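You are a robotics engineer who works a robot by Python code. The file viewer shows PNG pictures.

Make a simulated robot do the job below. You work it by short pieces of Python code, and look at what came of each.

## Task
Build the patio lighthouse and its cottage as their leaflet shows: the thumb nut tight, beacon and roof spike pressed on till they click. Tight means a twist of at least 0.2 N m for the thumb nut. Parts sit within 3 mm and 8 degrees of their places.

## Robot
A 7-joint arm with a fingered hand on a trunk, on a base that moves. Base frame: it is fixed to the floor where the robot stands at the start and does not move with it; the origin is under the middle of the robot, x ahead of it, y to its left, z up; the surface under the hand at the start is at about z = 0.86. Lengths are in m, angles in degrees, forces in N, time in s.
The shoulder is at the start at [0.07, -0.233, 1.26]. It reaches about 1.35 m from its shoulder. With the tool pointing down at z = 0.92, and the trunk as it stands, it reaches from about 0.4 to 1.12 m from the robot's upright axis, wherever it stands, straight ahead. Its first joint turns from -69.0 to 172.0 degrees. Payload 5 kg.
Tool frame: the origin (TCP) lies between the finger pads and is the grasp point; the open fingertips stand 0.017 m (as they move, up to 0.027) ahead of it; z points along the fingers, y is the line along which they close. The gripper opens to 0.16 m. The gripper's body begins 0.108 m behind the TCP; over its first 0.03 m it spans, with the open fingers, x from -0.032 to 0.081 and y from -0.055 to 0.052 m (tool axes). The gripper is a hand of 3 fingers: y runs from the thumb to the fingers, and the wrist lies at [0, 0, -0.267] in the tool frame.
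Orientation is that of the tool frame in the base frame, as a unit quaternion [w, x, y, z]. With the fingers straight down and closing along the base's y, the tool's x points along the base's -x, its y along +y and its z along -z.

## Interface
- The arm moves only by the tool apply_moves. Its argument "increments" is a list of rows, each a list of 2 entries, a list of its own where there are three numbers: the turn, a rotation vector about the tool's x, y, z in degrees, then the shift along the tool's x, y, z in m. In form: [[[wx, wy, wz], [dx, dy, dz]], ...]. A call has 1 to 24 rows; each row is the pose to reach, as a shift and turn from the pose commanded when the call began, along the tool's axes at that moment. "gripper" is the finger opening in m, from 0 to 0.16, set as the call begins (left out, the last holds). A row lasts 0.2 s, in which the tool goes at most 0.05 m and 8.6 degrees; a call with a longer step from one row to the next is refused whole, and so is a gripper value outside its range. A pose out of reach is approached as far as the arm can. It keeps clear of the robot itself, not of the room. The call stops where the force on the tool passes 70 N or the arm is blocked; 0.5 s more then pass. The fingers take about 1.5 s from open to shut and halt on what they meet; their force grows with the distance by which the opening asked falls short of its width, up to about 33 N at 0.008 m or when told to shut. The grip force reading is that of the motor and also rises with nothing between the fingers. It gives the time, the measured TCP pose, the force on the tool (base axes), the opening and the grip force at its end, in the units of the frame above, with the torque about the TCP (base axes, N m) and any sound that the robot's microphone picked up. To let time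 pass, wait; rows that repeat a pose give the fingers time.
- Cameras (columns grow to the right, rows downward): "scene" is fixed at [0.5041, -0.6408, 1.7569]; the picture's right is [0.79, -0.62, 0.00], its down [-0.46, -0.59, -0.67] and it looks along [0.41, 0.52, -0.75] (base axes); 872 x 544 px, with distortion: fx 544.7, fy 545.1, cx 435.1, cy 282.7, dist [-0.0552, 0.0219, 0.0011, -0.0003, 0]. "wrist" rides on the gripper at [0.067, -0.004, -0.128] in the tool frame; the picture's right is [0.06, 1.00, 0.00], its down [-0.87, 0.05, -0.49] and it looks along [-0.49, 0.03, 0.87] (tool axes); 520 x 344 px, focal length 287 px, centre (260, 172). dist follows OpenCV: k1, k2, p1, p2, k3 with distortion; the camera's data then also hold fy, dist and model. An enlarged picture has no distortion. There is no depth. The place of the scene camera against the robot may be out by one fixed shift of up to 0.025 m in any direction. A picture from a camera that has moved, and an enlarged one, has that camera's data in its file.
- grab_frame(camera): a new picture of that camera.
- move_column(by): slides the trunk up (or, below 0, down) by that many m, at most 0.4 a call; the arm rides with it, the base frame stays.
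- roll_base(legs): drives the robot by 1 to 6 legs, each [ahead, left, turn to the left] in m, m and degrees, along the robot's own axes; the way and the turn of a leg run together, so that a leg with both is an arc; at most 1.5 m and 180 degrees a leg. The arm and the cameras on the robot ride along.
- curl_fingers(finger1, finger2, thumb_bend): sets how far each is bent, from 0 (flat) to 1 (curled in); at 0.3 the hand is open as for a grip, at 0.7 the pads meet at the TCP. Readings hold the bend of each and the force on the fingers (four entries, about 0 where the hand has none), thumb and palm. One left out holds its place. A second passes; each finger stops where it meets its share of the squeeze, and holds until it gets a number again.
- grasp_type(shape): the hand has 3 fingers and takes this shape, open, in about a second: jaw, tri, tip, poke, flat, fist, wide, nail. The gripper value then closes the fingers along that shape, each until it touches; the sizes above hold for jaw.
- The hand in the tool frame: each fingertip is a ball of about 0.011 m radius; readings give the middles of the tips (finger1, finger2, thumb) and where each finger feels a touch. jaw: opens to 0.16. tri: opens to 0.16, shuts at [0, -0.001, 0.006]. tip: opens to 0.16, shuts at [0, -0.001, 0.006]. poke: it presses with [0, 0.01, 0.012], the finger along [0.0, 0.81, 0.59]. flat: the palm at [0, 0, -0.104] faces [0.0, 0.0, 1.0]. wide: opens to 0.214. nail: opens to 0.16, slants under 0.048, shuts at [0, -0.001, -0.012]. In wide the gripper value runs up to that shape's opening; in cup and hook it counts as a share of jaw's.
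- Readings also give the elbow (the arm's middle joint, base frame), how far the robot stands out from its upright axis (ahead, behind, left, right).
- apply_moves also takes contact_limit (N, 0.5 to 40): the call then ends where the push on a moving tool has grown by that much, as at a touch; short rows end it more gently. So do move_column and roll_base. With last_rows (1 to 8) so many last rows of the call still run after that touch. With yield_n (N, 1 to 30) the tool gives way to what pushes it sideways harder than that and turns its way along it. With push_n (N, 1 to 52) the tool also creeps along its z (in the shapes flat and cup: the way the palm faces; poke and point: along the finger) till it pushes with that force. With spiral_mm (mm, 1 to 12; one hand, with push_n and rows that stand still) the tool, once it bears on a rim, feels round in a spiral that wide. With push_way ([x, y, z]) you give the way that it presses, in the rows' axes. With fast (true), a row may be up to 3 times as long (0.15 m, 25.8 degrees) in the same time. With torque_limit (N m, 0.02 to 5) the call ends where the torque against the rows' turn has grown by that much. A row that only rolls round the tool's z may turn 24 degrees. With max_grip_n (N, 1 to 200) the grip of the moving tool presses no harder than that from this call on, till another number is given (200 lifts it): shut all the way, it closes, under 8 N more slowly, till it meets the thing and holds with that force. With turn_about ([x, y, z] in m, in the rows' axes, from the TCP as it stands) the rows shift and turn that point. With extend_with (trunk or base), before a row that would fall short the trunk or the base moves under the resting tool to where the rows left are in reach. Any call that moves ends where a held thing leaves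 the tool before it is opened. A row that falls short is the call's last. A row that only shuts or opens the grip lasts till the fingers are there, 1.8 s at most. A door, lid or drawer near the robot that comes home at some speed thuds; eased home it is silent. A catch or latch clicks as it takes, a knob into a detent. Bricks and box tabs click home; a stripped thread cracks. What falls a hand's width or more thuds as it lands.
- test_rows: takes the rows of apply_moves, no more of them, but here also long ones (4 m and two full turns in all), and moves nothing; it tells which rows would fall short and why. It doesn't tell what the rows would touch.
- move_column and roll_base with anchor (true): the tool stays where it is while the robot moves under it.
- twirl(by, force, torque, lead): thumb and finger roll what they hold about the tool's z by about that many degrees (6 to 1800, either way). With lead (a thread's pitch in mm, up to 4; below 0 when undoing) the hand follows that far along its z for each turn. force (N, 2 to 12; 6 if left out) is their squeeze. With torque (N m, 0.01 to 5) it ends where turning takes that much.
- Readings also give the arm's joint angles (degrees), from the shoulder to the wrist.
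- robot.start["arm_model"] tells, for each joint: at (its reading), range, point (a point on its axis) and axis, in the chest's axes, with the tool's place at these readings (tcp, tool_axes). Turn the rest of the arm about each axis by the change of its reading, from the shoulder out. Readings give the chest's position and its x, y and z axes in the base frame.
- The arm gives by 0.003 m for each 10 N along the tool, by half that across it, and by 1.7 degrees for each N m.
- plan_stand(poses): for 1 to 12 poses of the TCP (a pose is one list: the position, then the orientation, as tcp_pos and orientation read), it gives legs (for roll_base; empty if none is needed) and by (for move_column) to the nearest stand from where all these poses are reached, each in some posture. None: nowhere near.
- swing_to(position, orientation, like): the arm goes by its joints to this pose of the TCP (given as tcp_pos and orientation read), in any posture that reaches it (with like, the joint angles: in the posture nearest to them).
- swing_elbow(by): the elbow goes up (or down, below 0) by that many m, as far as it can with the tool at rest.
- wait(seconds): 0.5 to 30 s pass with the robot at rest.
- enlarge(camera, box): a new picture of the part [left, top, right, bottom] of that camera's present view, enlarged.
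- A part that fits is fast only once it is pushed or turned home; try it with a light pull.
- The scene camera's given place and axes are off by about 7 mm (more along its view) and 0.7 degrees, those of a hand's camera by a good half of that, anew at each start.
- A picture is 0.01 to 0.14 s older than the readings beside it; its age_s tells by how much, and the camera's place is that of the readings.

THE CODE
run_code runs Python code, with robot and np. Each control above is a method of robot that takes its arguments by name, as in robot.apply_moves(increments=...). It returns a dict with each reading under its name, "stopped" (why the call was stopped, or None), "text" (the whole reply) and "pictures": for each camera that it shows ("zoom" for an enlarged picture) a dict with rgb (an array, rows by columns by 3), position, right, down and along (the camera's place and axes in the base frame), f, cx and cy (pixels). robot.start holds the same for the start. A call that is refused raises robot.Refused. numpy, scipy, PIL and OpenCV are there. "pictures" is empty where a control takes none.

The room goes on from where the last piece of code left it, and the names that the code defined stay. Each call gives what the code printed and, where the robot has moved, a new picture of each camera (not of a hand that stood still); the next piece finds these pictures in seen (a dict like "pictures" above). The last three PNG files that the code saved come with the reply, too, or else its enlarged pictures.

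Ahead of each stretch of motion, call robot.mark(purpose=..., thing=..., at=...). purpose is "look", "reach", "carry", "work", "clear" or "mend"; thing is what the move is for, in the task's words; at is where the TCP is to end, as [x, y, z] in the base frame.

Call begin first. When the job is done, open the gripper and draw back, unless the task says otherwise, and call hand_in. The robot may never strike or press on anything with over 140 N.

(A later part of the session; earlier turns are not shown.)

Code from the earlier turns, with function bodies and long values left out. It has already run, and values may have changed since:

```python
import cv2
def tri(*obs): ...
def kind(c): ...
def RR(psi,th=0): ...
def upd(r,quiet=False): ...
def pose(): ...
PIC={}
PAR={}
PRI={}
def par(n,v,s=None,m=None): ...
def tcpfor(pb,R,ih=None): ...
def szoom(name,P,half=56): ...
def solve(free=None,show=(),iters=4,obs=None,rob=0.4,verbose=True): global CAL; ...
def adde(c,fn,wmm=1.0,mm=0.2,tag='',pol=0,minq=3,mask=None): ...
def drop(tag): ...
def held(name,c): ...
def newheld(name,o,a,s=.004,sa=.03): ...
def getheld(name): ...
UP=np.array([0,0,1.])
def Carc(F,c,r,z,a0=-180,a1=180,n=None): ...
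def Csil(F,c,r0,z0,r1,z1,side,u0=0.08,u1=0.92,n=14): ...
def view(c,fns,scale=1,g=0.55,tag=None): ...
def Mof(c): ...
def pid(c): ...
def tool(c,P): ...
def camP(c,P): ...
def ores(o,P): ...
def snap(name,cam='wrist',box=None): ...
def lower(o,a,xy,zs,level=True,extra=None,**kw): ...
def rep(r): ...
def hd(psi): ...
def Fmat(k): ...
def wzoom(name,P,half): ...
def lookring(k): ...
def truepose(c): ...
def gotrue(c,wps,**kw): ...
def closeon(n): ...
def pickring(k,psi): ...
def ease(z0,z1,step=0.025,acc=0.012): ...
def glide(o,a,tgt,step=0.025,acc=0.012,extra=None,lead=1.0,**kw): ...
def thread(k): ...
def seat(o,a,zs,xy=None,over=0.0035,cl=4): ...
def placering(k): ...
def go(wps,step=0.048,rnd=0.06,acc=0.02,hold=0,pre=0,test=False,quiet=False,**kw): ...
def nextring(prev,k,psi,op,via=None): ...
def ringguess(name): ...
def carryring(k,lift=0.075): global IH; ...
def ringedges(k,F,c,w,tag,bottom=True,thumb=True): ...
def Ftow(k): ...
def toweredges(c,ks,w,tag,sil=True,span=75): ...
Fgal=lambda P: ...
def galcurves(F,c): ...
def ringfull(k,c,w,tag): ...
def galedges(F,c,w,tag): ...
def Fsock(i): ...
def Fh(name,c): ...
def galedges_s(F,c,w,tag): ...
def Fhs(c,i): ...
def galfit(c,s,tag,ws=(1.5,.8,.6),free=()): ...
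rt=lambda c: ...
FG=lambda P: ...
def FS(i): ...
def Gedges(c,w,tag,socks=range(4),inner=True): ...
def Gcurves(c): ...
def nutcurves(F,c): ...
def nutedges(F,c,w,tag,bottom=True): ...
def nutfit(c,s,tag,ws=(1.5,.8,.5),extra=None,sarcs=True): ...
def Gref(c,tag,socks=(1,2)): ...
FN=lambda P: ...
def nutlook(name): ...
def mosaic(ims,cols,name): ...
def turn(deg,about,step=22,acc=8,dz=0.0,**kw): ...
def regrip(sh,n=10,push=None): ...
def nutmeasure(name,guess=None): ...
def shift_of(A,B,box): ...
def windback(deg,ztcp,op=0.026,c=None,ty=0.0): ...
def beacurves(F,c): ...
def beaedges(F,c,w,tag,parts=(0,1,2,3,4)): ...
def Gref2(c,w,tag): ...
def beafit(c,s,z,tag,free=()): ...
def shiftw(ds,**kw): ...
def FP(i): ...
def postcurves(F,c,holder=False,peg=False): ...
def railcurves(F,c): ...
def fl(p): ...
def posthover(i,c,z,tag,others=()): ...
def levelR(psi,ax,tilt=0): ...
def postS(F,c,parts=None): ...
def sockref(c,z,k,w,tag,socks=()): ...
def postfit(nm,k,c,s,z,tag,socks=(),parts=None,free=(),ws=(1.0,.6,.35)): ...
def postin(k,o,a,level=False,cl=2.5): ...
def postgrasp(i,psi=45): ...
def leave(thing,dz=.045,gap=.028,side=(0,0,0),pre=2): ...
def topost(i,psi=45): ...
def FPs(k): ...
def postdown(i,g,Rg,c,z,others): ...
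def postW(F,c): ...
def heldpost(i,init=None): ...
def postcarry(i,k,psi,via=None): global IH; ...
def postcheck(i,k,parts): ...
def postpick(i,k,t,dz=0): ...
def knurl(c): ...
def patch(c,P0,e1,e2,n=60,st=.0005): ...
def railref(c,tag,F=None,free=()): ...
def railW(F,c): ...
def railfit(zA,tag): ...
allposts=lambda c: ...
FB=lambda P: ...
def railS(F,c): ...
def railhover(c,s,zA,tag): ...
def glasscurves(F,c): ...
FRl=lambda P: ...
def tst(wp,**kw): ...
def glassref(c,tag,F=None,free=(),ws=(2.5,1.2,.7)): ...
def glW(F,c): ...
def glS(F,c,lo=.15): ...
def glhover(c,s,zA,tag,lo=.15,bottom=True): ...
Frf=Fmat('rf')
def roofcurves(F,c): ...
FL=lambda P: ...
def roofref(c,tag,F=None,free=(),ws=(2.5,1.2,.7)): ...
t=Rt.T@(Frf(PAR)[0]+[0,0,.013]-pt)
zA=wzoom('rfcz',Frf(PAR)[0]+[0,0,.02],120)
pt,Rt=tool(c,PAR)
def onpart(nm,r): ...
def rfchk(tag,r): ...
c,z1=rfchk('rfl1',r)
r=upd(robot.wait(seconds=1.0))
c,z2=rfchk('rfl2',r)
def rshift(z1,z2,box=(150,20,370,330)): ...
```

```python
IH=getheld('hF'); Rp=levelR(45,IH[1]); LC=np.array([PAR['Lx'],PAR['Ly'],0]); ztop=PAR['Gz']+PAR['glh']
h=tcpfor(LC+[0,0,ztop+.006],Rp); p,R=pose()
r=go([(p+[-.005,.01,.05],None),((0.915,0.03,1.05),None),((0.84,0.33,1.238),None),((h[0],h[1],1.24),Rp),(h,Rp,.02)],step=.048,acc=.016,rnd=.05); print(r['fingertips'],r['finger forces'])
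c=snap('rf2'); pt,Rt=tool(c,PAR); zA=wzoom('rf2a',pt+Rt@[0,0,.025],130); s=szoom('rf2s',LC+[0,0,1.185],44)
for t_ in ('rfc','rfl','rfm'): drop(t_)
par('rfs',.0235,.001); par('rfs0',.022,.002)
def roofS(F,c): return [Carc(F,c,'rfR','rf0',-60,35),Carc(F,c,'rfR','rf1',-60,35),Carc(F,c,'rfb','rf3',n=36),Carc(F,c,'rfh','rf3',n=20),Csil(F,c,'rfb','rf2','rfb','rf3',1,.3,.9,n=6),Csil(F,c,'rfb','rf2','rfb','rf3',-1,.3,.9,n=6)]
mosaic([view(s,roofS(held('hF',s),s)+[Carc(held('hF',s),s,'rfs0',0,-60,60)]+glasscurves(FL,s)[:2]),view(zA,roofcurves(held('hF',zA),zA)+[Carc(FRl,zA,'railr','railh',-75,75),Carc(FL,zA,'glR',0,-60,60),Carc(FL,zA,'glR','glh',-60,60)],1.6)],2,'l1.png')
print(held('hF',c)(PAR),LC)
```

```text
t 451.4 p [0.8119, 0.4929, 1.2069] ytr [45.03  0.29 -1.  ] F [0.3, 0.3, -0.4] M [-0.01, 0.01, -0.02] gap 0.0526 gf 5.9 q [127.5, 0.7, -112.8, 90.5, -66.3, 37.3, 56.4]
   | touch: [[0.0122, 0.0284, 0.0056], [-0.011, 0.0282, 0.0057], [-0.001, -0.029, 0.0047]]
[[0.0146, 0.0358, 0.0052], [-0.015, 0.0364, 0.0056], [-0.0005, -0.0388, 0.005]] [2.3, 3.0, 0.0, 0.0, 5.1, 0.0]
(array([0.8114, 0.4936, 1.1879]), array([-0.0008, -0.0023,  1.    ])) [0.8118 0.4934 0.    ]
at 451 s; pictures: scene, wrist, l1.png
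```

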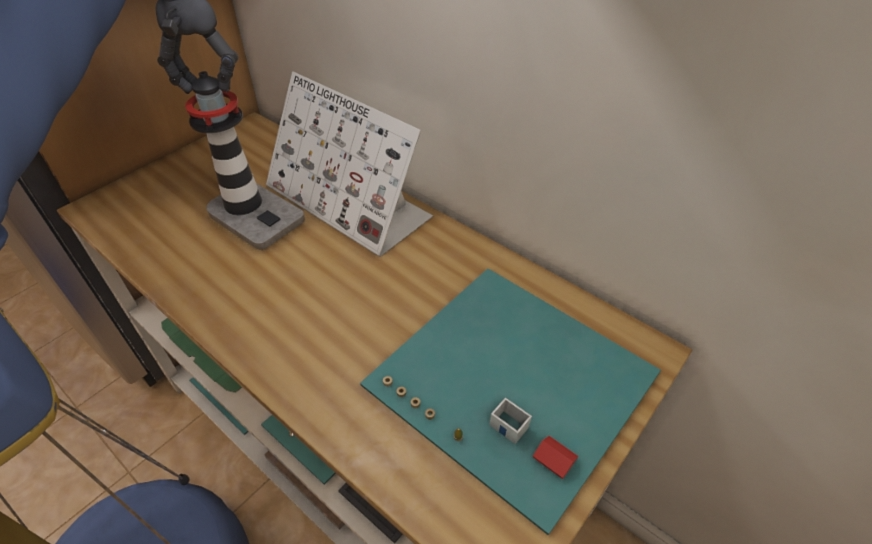

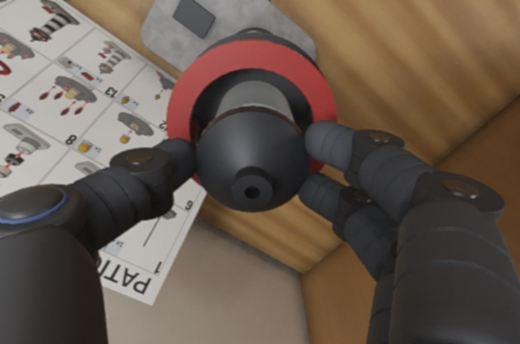

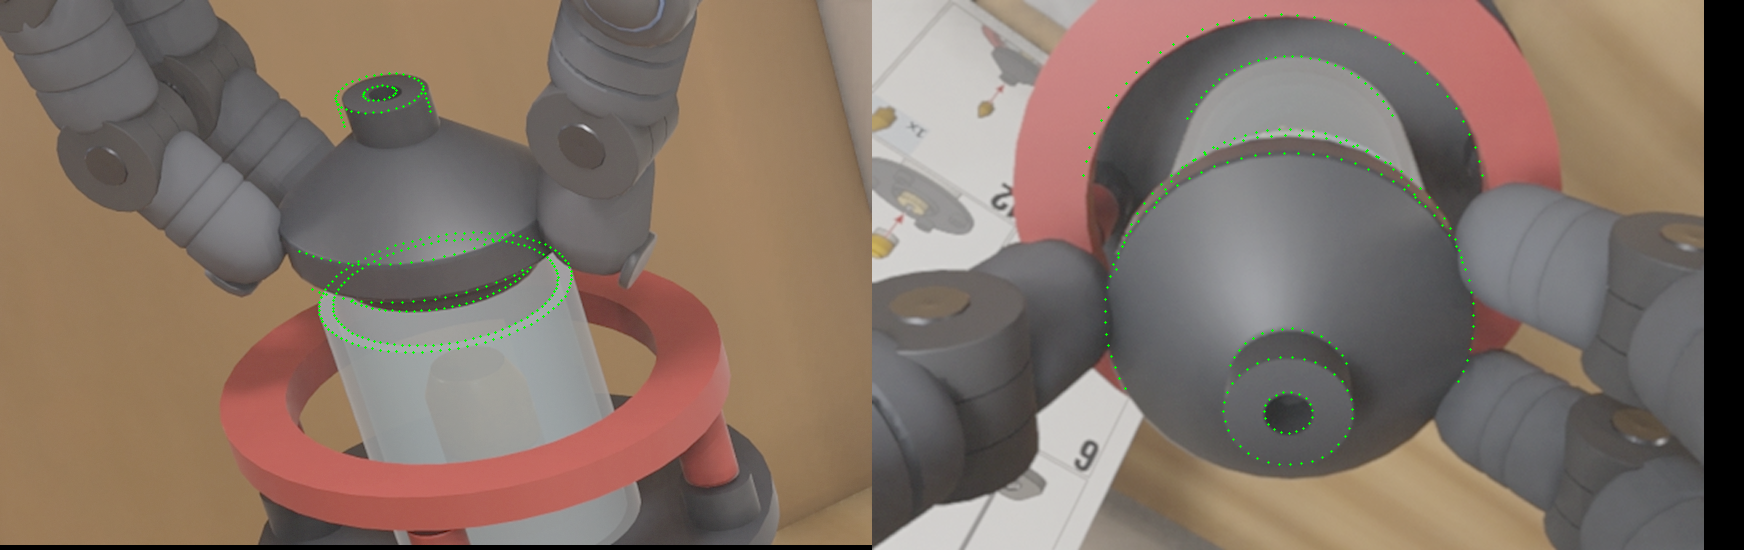

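```python
def rfhover(c,s,zA,tag):
    for t_ in ('rf2','rf3','rf4'): drop(t_)
    for w in (1.3,.8,.4):
        drop(tag); F=held('hF',zA)
        for j,f in enumerate([Carc(F,zA,'rfR','rf0',-50,50),Carc(F,zA,'rfR','rf1',130,230),Carc(F,zA,'rfb','rf3',n=36),Carc(F,zA,'rfh','rf3',n=20)]): adde(zA,f,min(w,.5),tag=tag+'w%d'%j,minq=1.5,mm=.15)
        for j,f in enumerate(roofS(held('hF',s),s)): adde(s,f,w,tag=tag+'s%d'%j,mm=.15,minq=1.5)
        for j,f in enumerate([Carc(FRl,zA,'railr','railh',-75,75),Carc(FL,zA,'glR',0,-55,55)]): adde(zA,f,max(w,.6),tag=tag+'g%d'%j,minq=2)
        solve(free=['hF',pid(c)],show=['hF',pid(c)] if w<.5 else (),verbose=w<.5)
    o,a=held('hF',c)(PAR); print(o,a,'offset',(o-LC)[:2]*1e3,'rim above glass',(o[2]+PAR['rf0']-ztop)*1e3)
    mosaic([view(s,roofS(held('hF',s),s)),view(zA,roofcurves(held('hF',zA),zA)+[Carc(FRl,zA,'railr','railh',-75,75),Carc(FL,zA,'glR',0,-60,60)],1.6)],2,'l1.png'); return o,a
o,a=rfhover(c,s,zA,'rf2')
assert np.linalg.norm((o-LC)[:2])<.003
z0=pose()[0][2]; zs=ztop-PAR['rf0']
r=lower(o,a,LC[:2],[ztop+.004,ztop+.0015,ztop-.0005,ztop-.0025,ztop-.0045,zs,zs-.0015,zs-.003],level=False,contact_limit=2.5)
print('rim above glass %.1f'%((o[2]+pose()[0][2]-z0-zs)*1e3),r['finger forces'])
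c=snap('rf3'); pt,Rt=tool(c,PAR); zA=wzoom('rf3a',pt+Rt@[0,0,.025],130); s=szoom('rf3s',LC+[0,0,1.18],44)
o,a=rfhover(c,s,zA,'rf3')
```

```text
bad: 
hFx=-0.0004(0.2) hFy=-0.0006(0.1) hFz=0.0193(0.2) hFa=-0.0069(3.0) hFb=0.0166(4.2) q121_0=0.0007(0.1) q121_1=-0.0008(0.1) q121_2=-0.0000(0.2) q121_3=0.0000(1.1) q121_4=0.0002(1.1) q121_5=-0.0000(1.2)
[0.8123 0.4929 1.1878] [0.0021 0.0016 1.    ] offset [ 0.4726 -0.4601] rim above glass 12.989802554220997
t 453.1 p [0.8114, 0.4949, 1.1937] ytr [44.93  0.39 -0.95] F [-0.7, 0.1, 1.1] M [-0.02, -0.03, -0.01] gap 0.0526 gf 5.6 q [126.4, 0.7, -112.8, 90.9, -65.9, 35.9, 56.9]
   | touch: [[0.0119, 0.0286, 0.006], [-0.0118, 0.0285, 0.006], [-0.0012, -0.0289, 0.0046]]
rim above glass -0.2 [2.5, 2.9, 0.1, 0.0, 5.4, 0.0]
bad: 
hFx=-0.0002(0.2) hFy=-0.0007(0.1) hFz=0.0191(0.2) hFa=-0.0142(3.3) hFb=0.0226(4.3) q122_0=-0.0003(0.1) q122_1=-0.0006(0.1) q122_2=-0.0001(0.2) q122_3=-0.0001(1.1) q122_4=-0.0005(1.1) q122_5=-0.0000(1.2)
[0.8114 0.4942 1.1741] [0.0036 0.0074 1.    ] offset [-0.403   0.7928] rim above glass -0.6750328912175085
at 453 s; pictures: scene, wrist, l1.png
```

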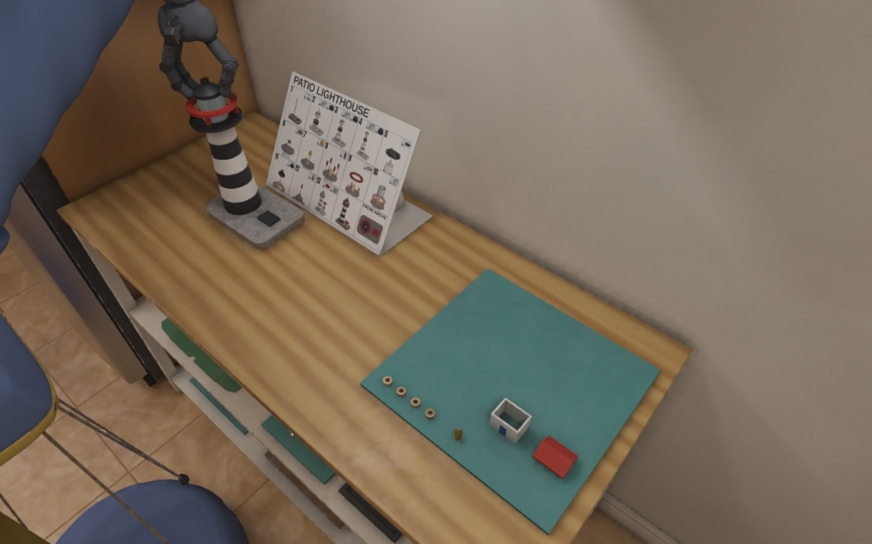

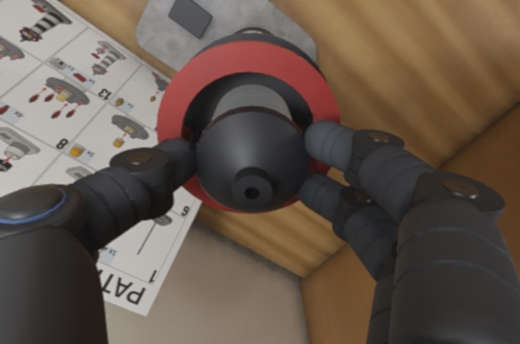

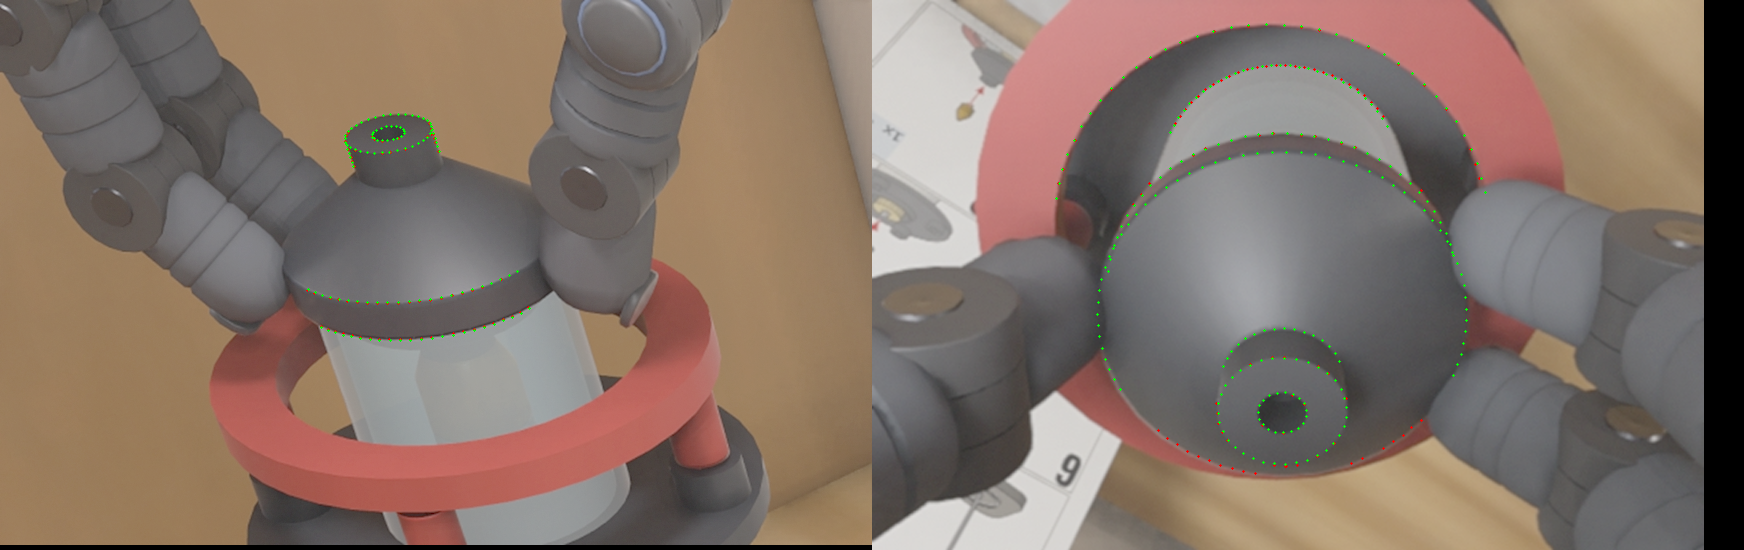

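```python
ssp=szoom('spike2',[0.828,-0.321,0.885],20)
pics=[ssp,PIC['spikew3'],PIC['spikew4'],PIC['spikew'],PIC['spikew2']]
mosaic([view(k,[],1 if kind(k)=='scene' else 1.6) for k in pics],2,'l1.png')
```

```text
at 453 s; pictures: l1.png
```

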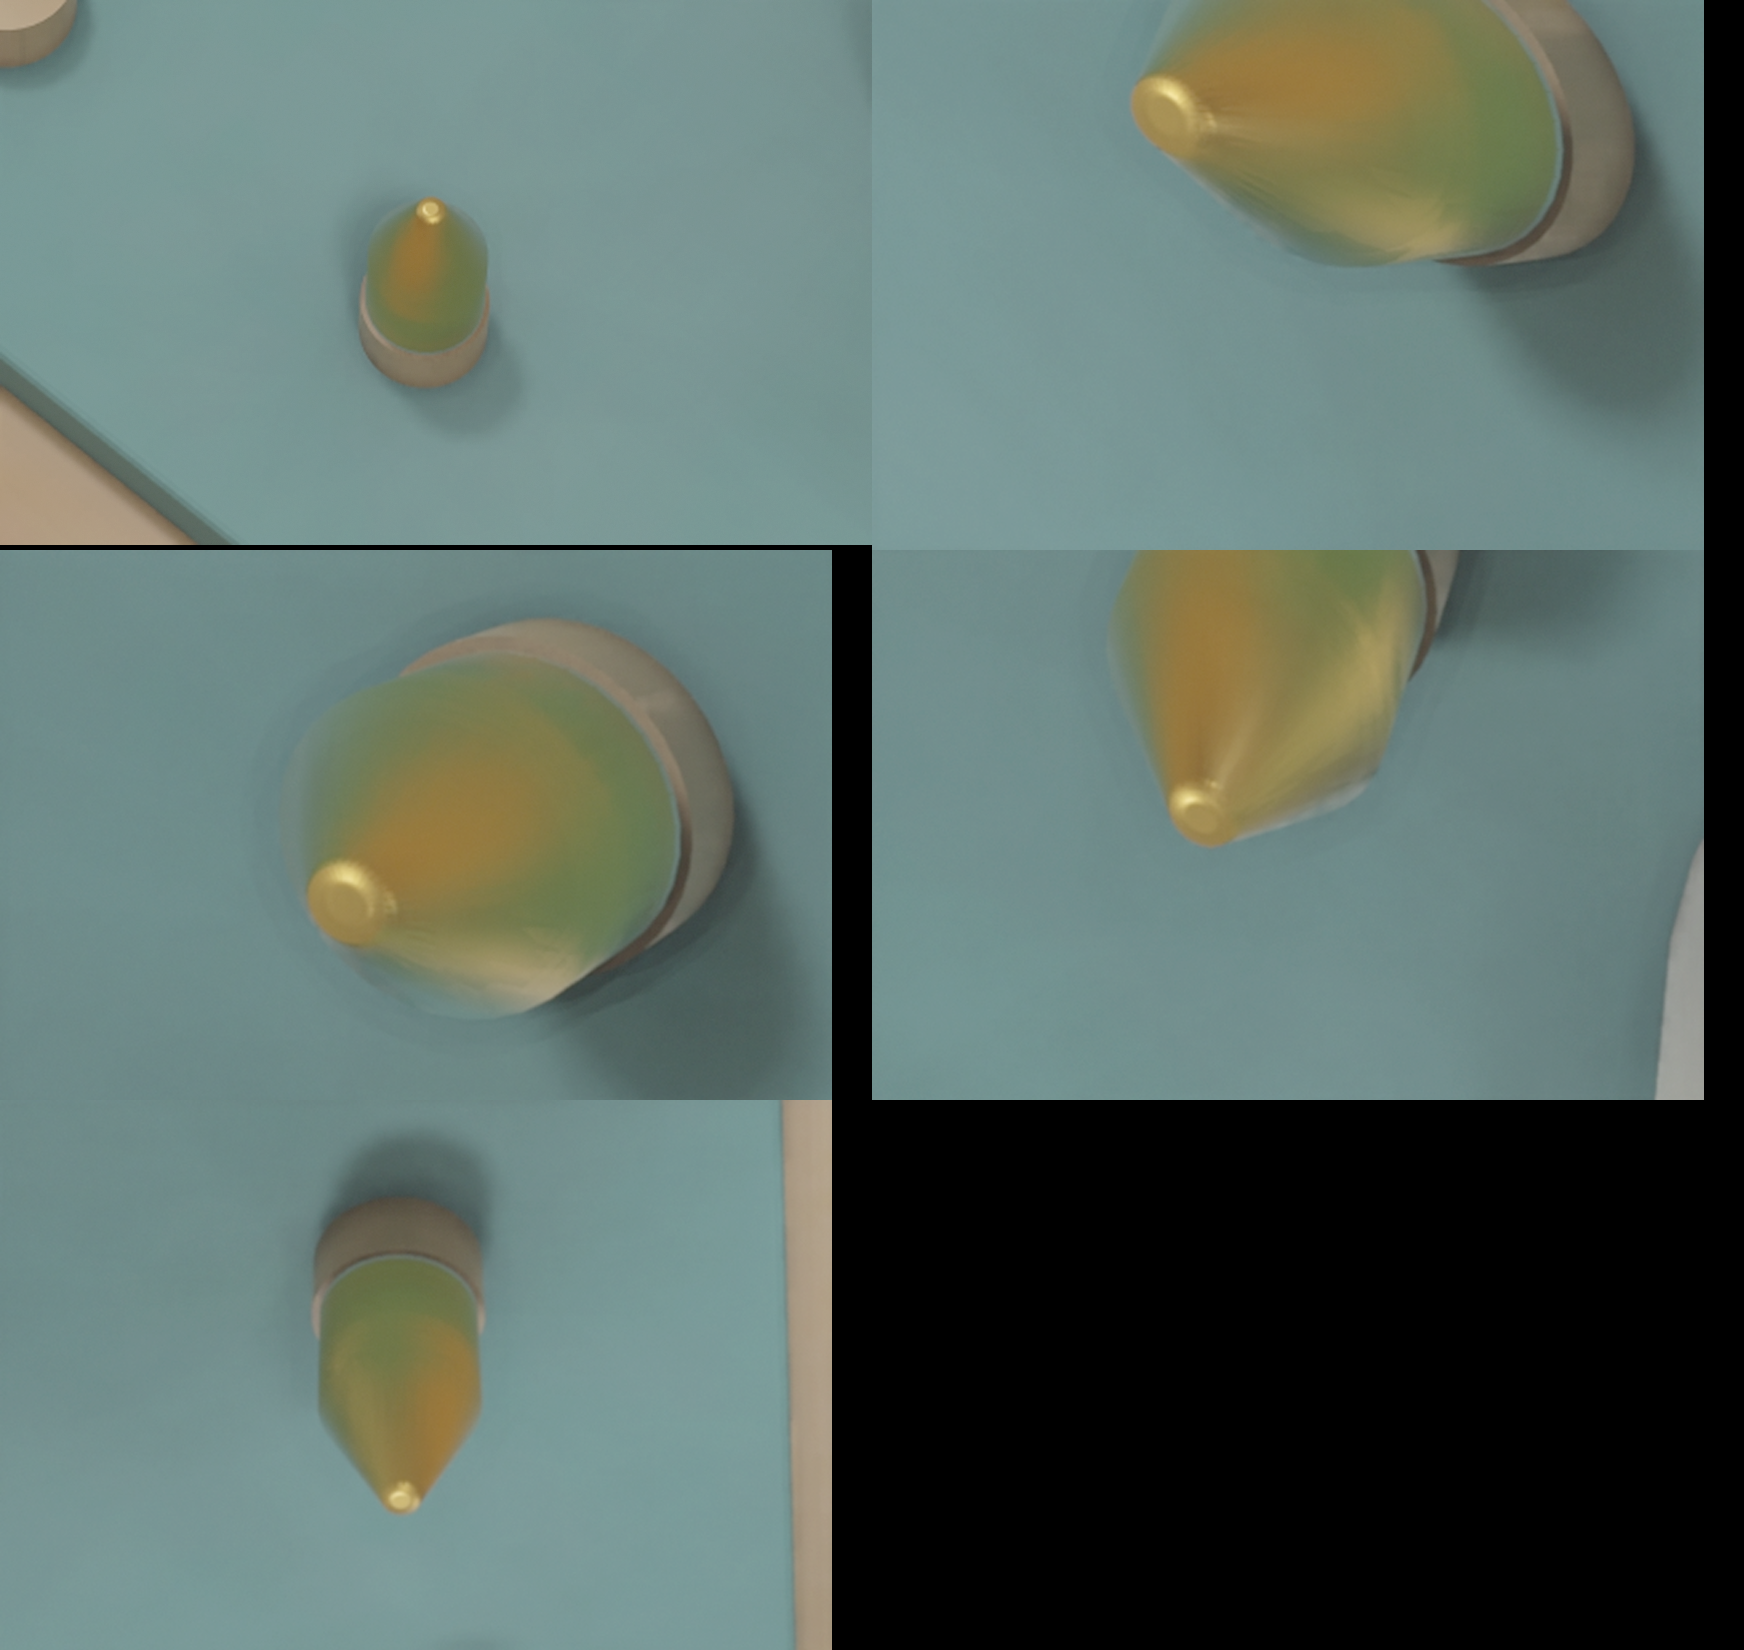

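```python
pb,e=tri((camP(ssp,PAR),430,209),(camP(pics[1],PAR),(1163-872)/1.6,111/1.6),(camP(pics[2],PAR),345/1.6,(901-550)/1.6),(camP(pics[3],PAR),(1199-872)/1.6,(817-550)/1.6),(camP(pics[4],PAR),401/1.6,(1500-1100)/1.6)); print(pb-[0,0,PAR['zm']],np.round(e,4))
H=pb[2]-PAR['zm']
for n_,v in dict(spx=pb[0],spy=pb[1],sp0=.008,spr=.007,sp1=.011,spH=H-.008,spt=.0015,sphr=.0078).items(): par(n_,v,.003)
Fsp=lambda P:(np.array([P['spx'],P['spy'],P['zm']+P['sp0']]),UP)
def spcurves(F,c,holder=True):
    L=[Carc(F,c,'spr',0,-70,70,n=16),Csil(F,c,'spr',0,'spr','sp1',1,.3,.85,n=8),Csil(F,c,'spr',0,'spr','sp1',-1,.3,.85,n=8),Csil(F,c,'spr','sp1','spt','spH',1,.15,.85,n=10),Csil(F,c,'spr','sp1','spt','spH',-1,.15,.85,n=10),Carc(F,c,'spt','spH',110,250,n=10)]
    if holder: L+=[Carc(F,c,'sphr',lambda P:-P['sp0'],-70,70,n=16)]
    return L
for w in (1.2,.8,.5,.3):
    drop('SP')
    for i,k in enumerate(pics):
        for j,f in enumerate(spcurves(Fsp,k)):
            if i in (0,2) and j in (3,4): continue
            adde(k,f,w,tag='SP%d_%d'%(i,j),minq=1.5)
    solve(free=['sp'],show=['sp'] if w<.4 else (),verbose=w<.4)
mosaic([view(k,spcurves(Fsp,k),1 if kind(k)=='scene' else 1.6) for k in (pics[0],pics[1],pics[2],pics[4])],2,'l1.png')
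```

```text
[ 0.8276 -0.3197  0.0288] [0.0001 0.0002 0.0001 0.0001 0.    ]
bad: 
spx=0.8278(0.0) spy=-0.3196(0.0) sp0=0.0068(0.2) spr=0.0069(0.0) sp1=0.0106(0.3) spH=0.0214(0.4) spt=0.0017(0.2) sphr=0.0077(0.1)
at 453 s; pictures: l1.png
```

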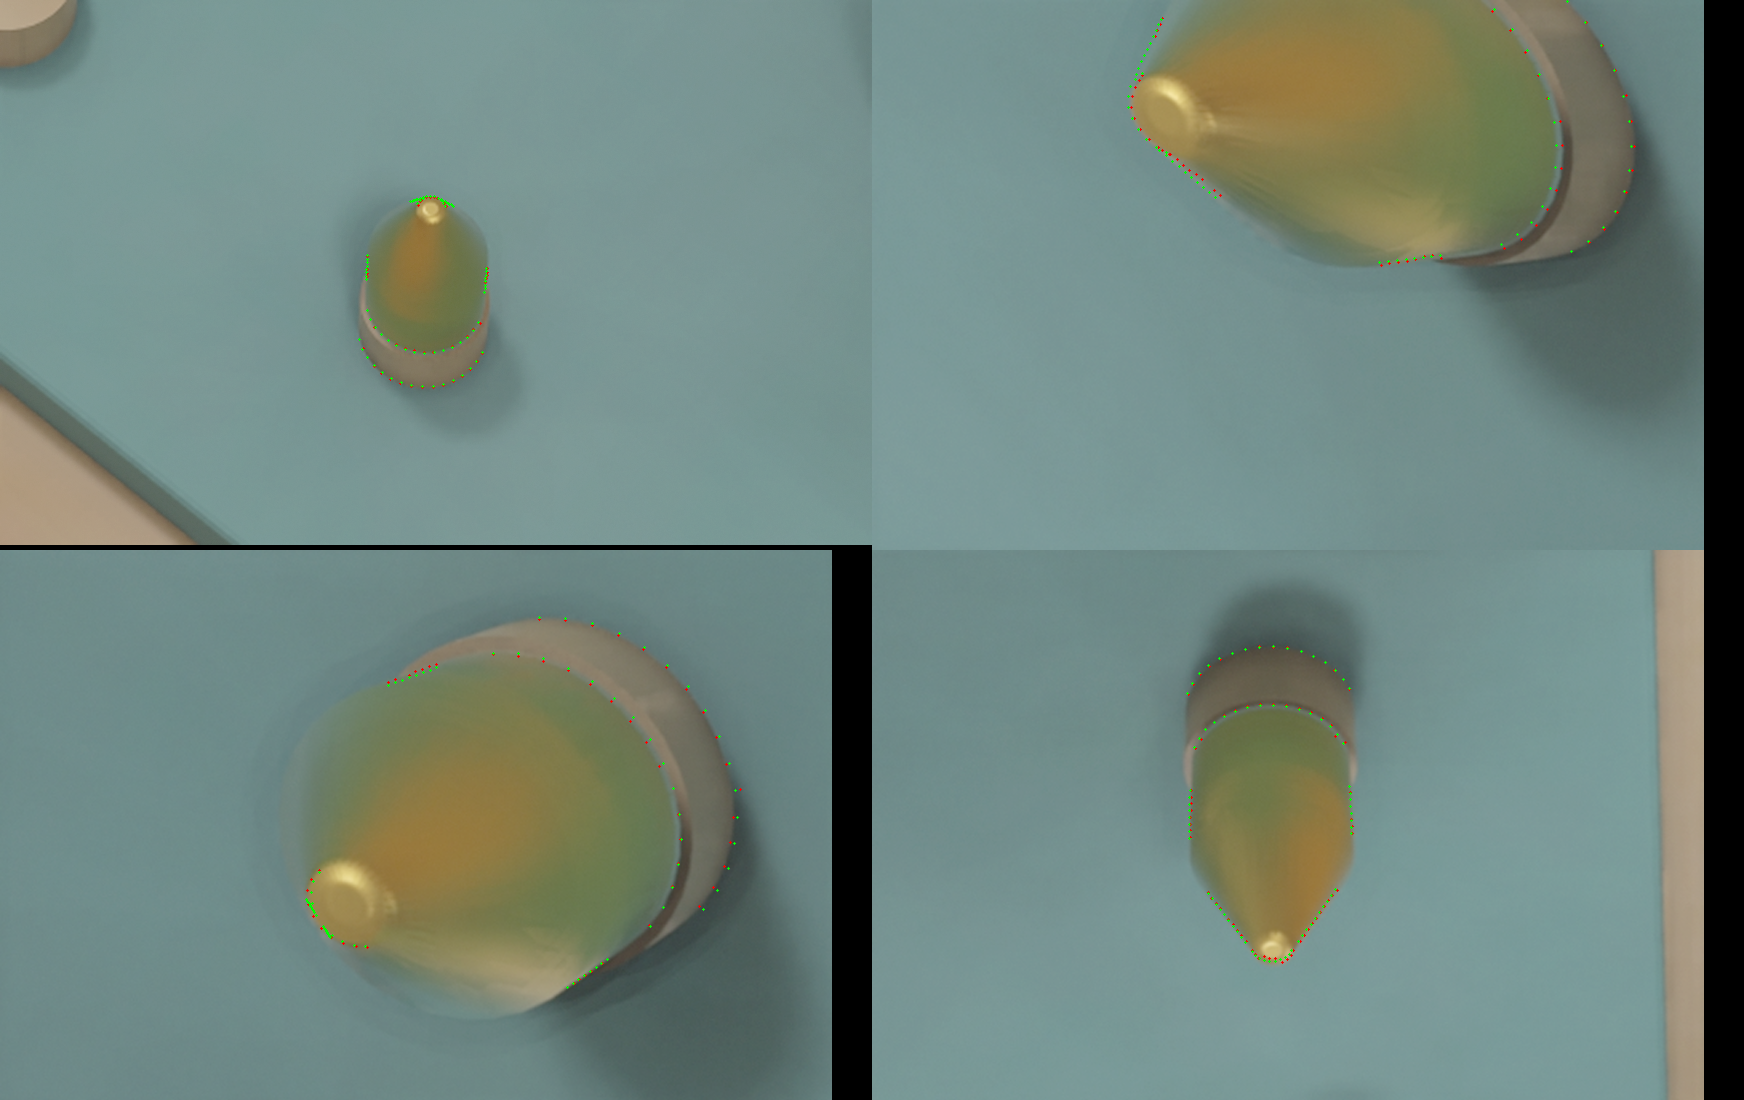

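```python
leave('black roof',.055,gap=.072,side=(0,0,.0008))
c=snap('rf5'); s=szoom('rf5s',LC+[0,0,1.18],44); zA=wzoom('rf5a',LC+[0,0,1.19],80)
par('Fx',.8114);par('Fy',.4942);par('Fz',1.1745,.001); FF=lambda P:(np.array([P['Fx'],P['Fy'],P['Fz']]),UP)
drop('rf3')
for w in (1.3,.8,.4):
    drop('rf5')
    for j,f in enumerate([Carc(FF,zA,'rfR','rf0',-50,50),Carc(FF,zA,'rfb','rf3',n=36),Carc(FF,zA,'rfh','rf3',n=20),Carc(FRl,zA,'railr','railh',-75,75),Carc(FRl,zA,'railR','railh',-75,75)]): adde(zA,f,w,tag='rf5w%d'%j,minq=1.5,mm=.15)
    for j,f in enumerate(roofS(FF,s)): adde(s,f,w,tag='rf5s%d'%j,mm=.15,minq=1.5)
    solve(free=['Fx','Fy','Fz',pid(c)],show=['Fx','Fy','Fz',pid(c)] if w<.5 else (),verbose=w<.5)
mosaic([view(s,roofS(FF,s)+railS(FRl,s)+[Carc(FL,s,'glR',0,-15,70)]),view(zA,roofcurves(FF,zA)+railcurves(FRl,zA)[:2],1.6)],2,'l2.png')
Rg=RR(45); g=Fsp(PAR)[0]+[0,0,.0083]-Rg@np.array([0,.005,.0055]); print(g)
for mid in [(0.88,-0.03,1.03),(0.89,-0.05,1.0)]:
    wp=[((0.84,0.32,1.235),None),(mid,None),(g+[0,0.005,.07],Rg),(g+[0,0,.026],Rg)]; T=tst(wp,acc=.025); print(T)
    if T[1].startswith('every'): break
robot.mark(purpose='reach',thing='roof spike',at=fl(g))
r=go(wp,step=.0497,acc=.025,gripper=.026)
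c=snap('sph'); z=wzoom('sphz',Fsp(PAR)[0]+[0,0,.008],50)
mosaic([view(z,spcurves(Fsp,z),2)],1,'l1.png'); print(r['fingertips'],r['bend'])
```

```text
t 456.3 p [0.8097, 0.4944, 1.2449] ytr [44.93  0.39 -0.95] F [0.0, 0.3, -0.8] M [0.01, 0.04, 0.0] gap 0.0706 gf 0.0 q [129.4, 0.7, -111.5, 88.8, -68.7, 39.8, 54.5]
bad: 
q123_0=0.0003(0.1) q123_1=-0.0008(0.2) q123_2=0.0001(0.3) q123_3=-0.0004(1.2) q123_4=-0.0000(1.2) q123_5=-0.0000(1.2) Fx=0.8113(0.1) Fy=0.4943(0.2) Fz=1.1743(0.1)
[ 0.8313 -0.3231  0.8894]
(21, 'every row is in reach')
t 461.6 p [0.8331, -0.3232, 0.9198] ytr [45.18 -0.15  0.06] F [0.3, -0.4, 0.6] M [-0.02, -0.02, -0.01] gap 0.0273 gf 0.0 q [120.1, 78.6, -131.3, 110.6, -77.2, 0.8, -4.1]
[[0.0149, 0.0244, 0.0058], [-0.0145, 0.0243, 0.0065], [0.0002, -0.0245, 0.0045]] [0.64, 0.63, 0.63]
at 462 s; pictures: scene, wrist, l2.png, l1.png
```

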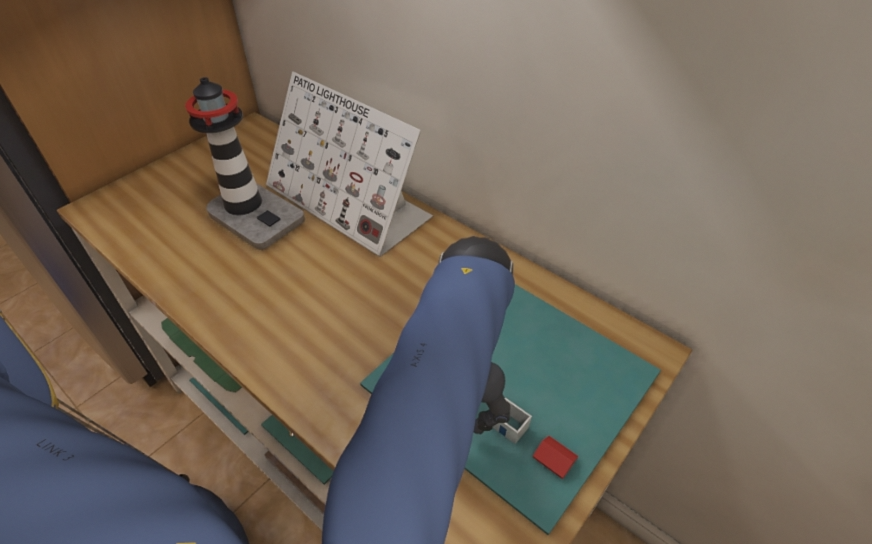

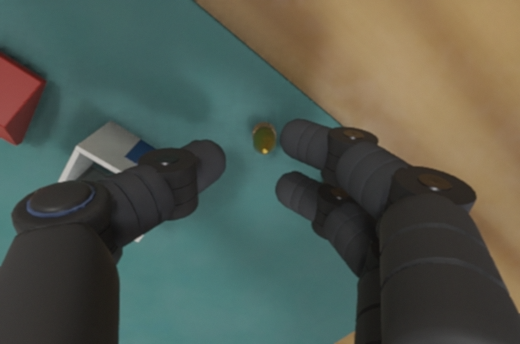

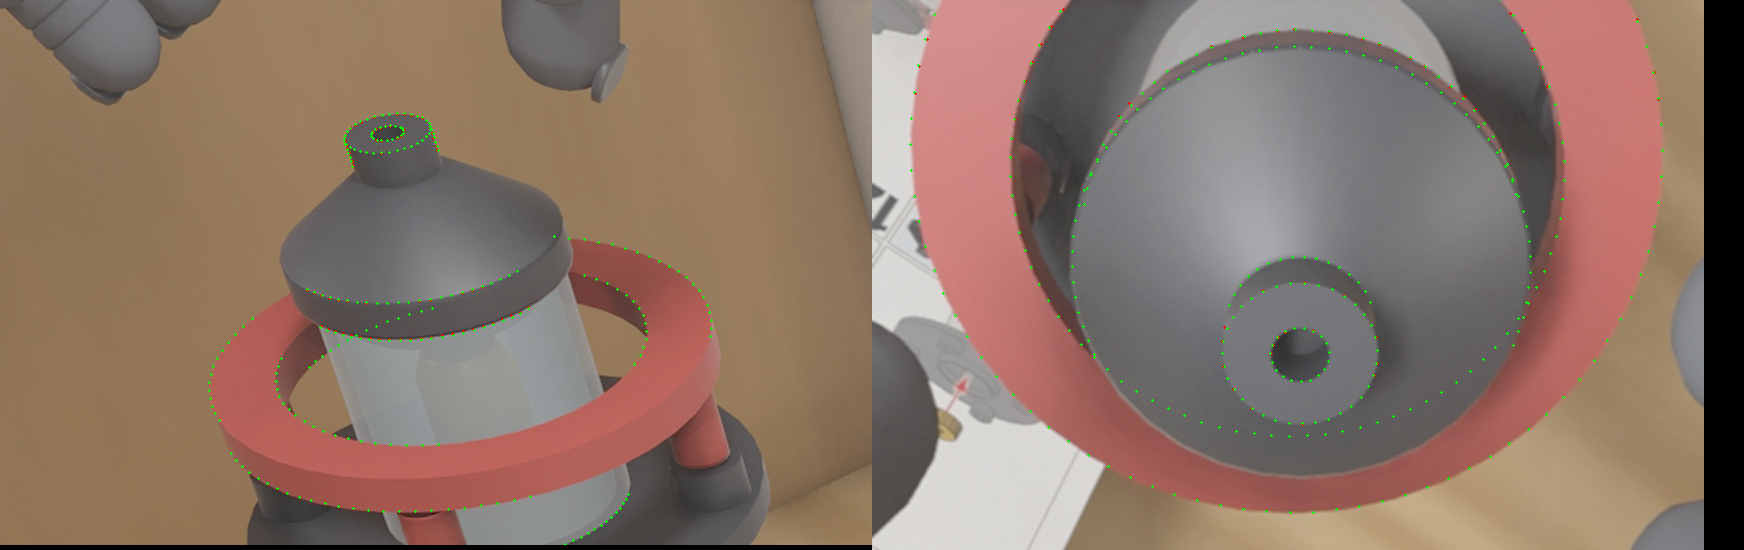

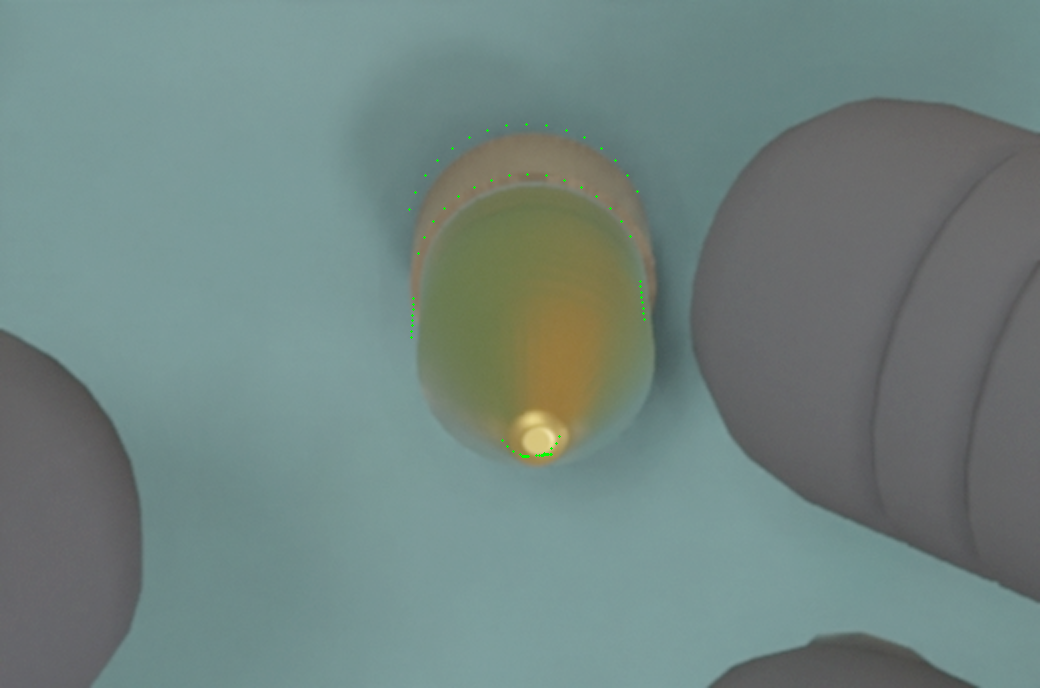

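```python
par('spT',.022,.0005); par('sptf',.0009,.0003)
def spW(F,c,holder=False):
    L=[Carc(F,c,'spr',0,-70,70,n=16),Csil(F,c,'spr',0,'spr','sp1',1,.5,.95,n=6),Csil(F,c,'spr',0,'spr','sp1',-1,.5,.95,n=6),Carc(F,c,'sptf','spT',n=16)]
    if holder: L+=[Carc(F,c,'sphr',lambda P:-P['sp0'],-70,70,n=16)]
    return L
me=np.array([PAR['P0x'],PAR['P0y']])
def spref(c,z,tag):
    for w in (1.2,.7,.35):
        drop(tag)
        for j,f in enumerate(spW(Fsp,z,True)):
            if j==3 and w>.5: continue
            adde(z,f,w,tag=tag+'%d'%j,minq=1.5)
        solve(free=[pid(c)],show=[pid(c)] if w<.5 else (),verbose=w<.5)
spref(c,z,'sph'); pt=tool(c,PAR)[0]; d=g-pt; print(pt,pose()[0],d)
r=shiftw([d*[u2,u2,u] for u,u2 in ((.12,.3),(.3,.7),(.48,1),(.66,1),(.84,1),(1,1))],contact_limit=3)
c=snap('spg'); z=wzoom('spgz',Fsp(PAR)[0]+[0,0,.008],55); spref(c,z,'spg'); pt,Rt=tool(c,PAR); t=Rt.T@(Fsp(PAR)[0]+[0,0,.0083]-pt); print('spike in tool',t,Rt.T@UP,pt,pose()[0])
mosaic([view(z,spW(Fsp,z,True),1.6),view(c,[],1.6)],2,'l1.png')
```

```text
bad: 
q124_0=-0.0000(0.1) q124_1=-0.0007(0.2) q124_2=-0.0001(0.4) q124_3=-0.0002(1.2) q124_4=0.0002(1.2) q124_5=0.0000(1.2)
[ 0.8323 -0.3238  0.919 ] [ 0.8331 -0.3232  0.9198] [-0.001   0.0007 -0.0296]
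t 464.1 p [0.8318, -0.324, 0.8904] ytr [45.18 -0.11 -0.04] F [-0.4, 0.3, -0.1] M [0.03, -0.02, 0.01] gap 0.0273 gf 0.1 q [116.2, 78.6, -130.2, 110.0, -74.9, -0.6, -4.5]
bad: 
q125_0=-0.0008(0.1) q125_1=-0.0002(0.2) q125_2=-0.0003(0.4) q125_3=-0.0001(1.2) q125_4=0.0002(1.2) q125_5=0.0000(1.2)
spike in tool [-0.0007  0.0054  0.0057] [ 0.0018  0.0008 -1.    ] [ 0.8311 -0.3239  0.8896] [ 0.8318 -0.324   0.8904]
at 464 s; pictures: scene, wrist, l1.png
```

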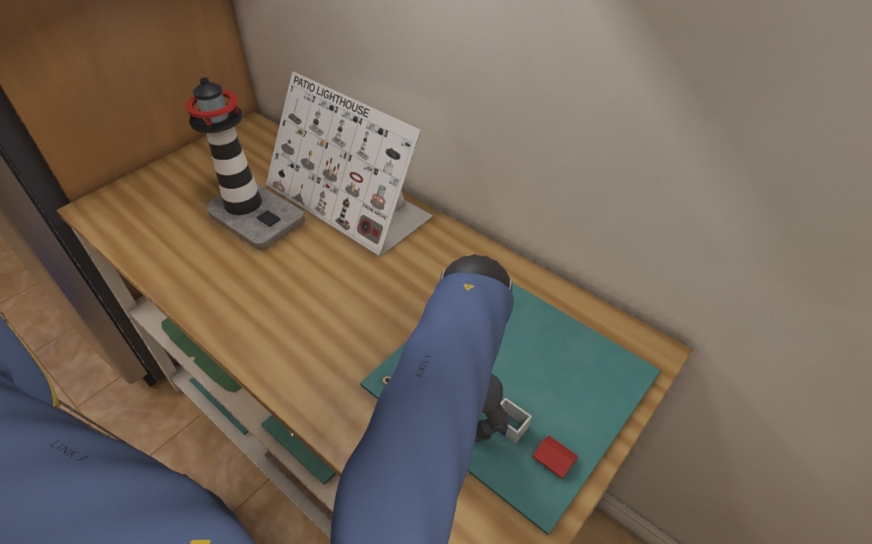

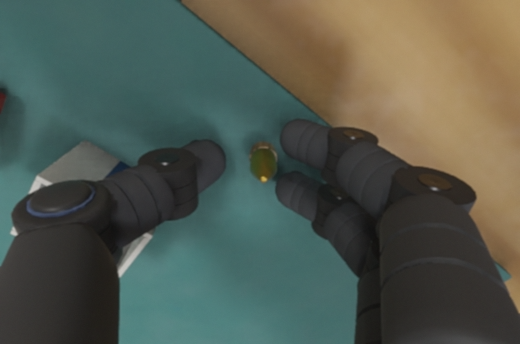

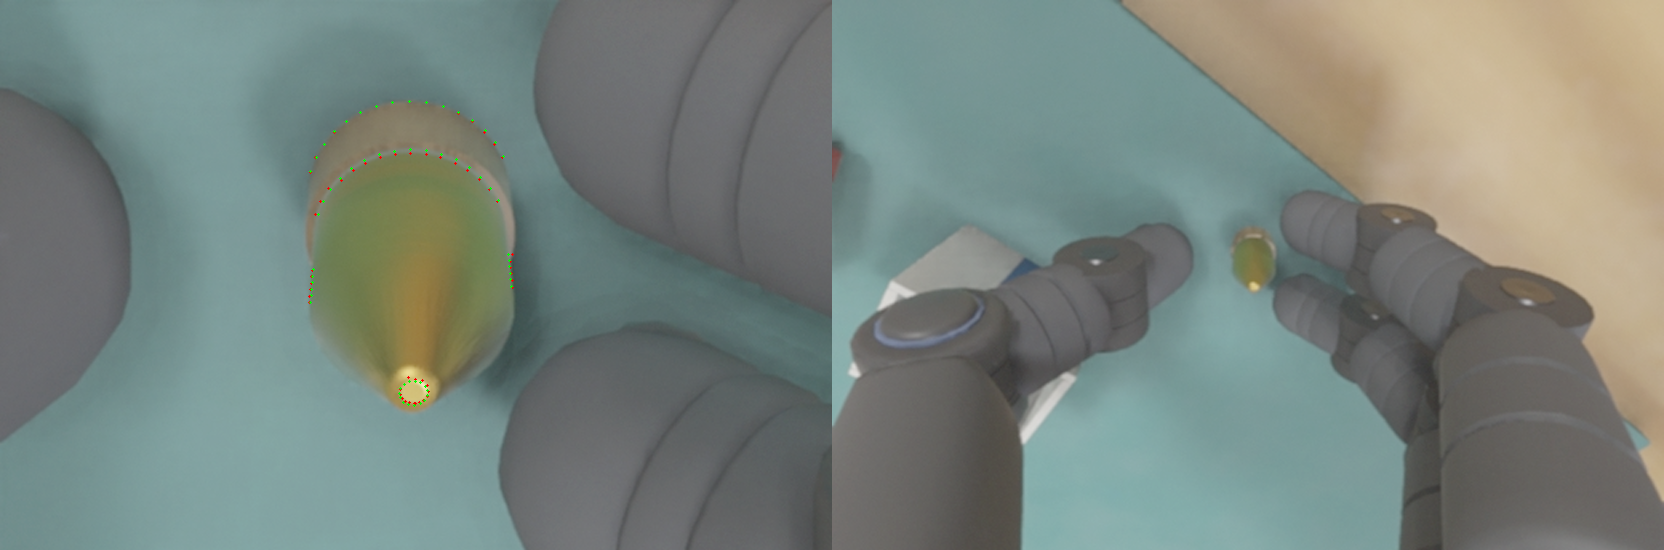

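```python
r=upd(robot.apply_moves(increments=[[[0,0,0],[-.0003,.0007,.0005]]]*4,gripper=0.001,max_grip_n=15)); print(r['fingertips'],r['finger forces'],r['bend'])
c=snap('spc'); z=wzoom('spcz',Fsp(PAR)[0]+[0,0,.008],55)
mosaic([view(z,spW(Fsp,z,True),1.6),view(z,[],1.6)],2,'l1.png')
```

```text
t 466.2 p [0.8324, -0.3241, 0.8887] ytr [45.18 -0.15  0.06] F [2.8, -1.4, 0.3] M [-0.01, -0.01, 0.0] gap 0.0 gf 15.3 q [116.0, 78.5, -130.1, 110.0, -74.7, -0.7, -4.3]
   | mean force: [0.97, -0.72, 0.06]
   | touch: [[0.0075, 0.009, 0.0054], [-0.007, 0.0055, 0.0014], [-0.0002, 0.0001, 0.0052]]
[[0.0151, 0.0098, 0.0059], [-0.0146, 0.0033, 0.0036], [0.0006, -0.008, 0.0044]] [7.0, 4.2, 0.0, 0.0, 12.1, 0.0] [0.7, 0.73, 0.71]
at 466 s; pictures: scene, wrist, l1.png
```

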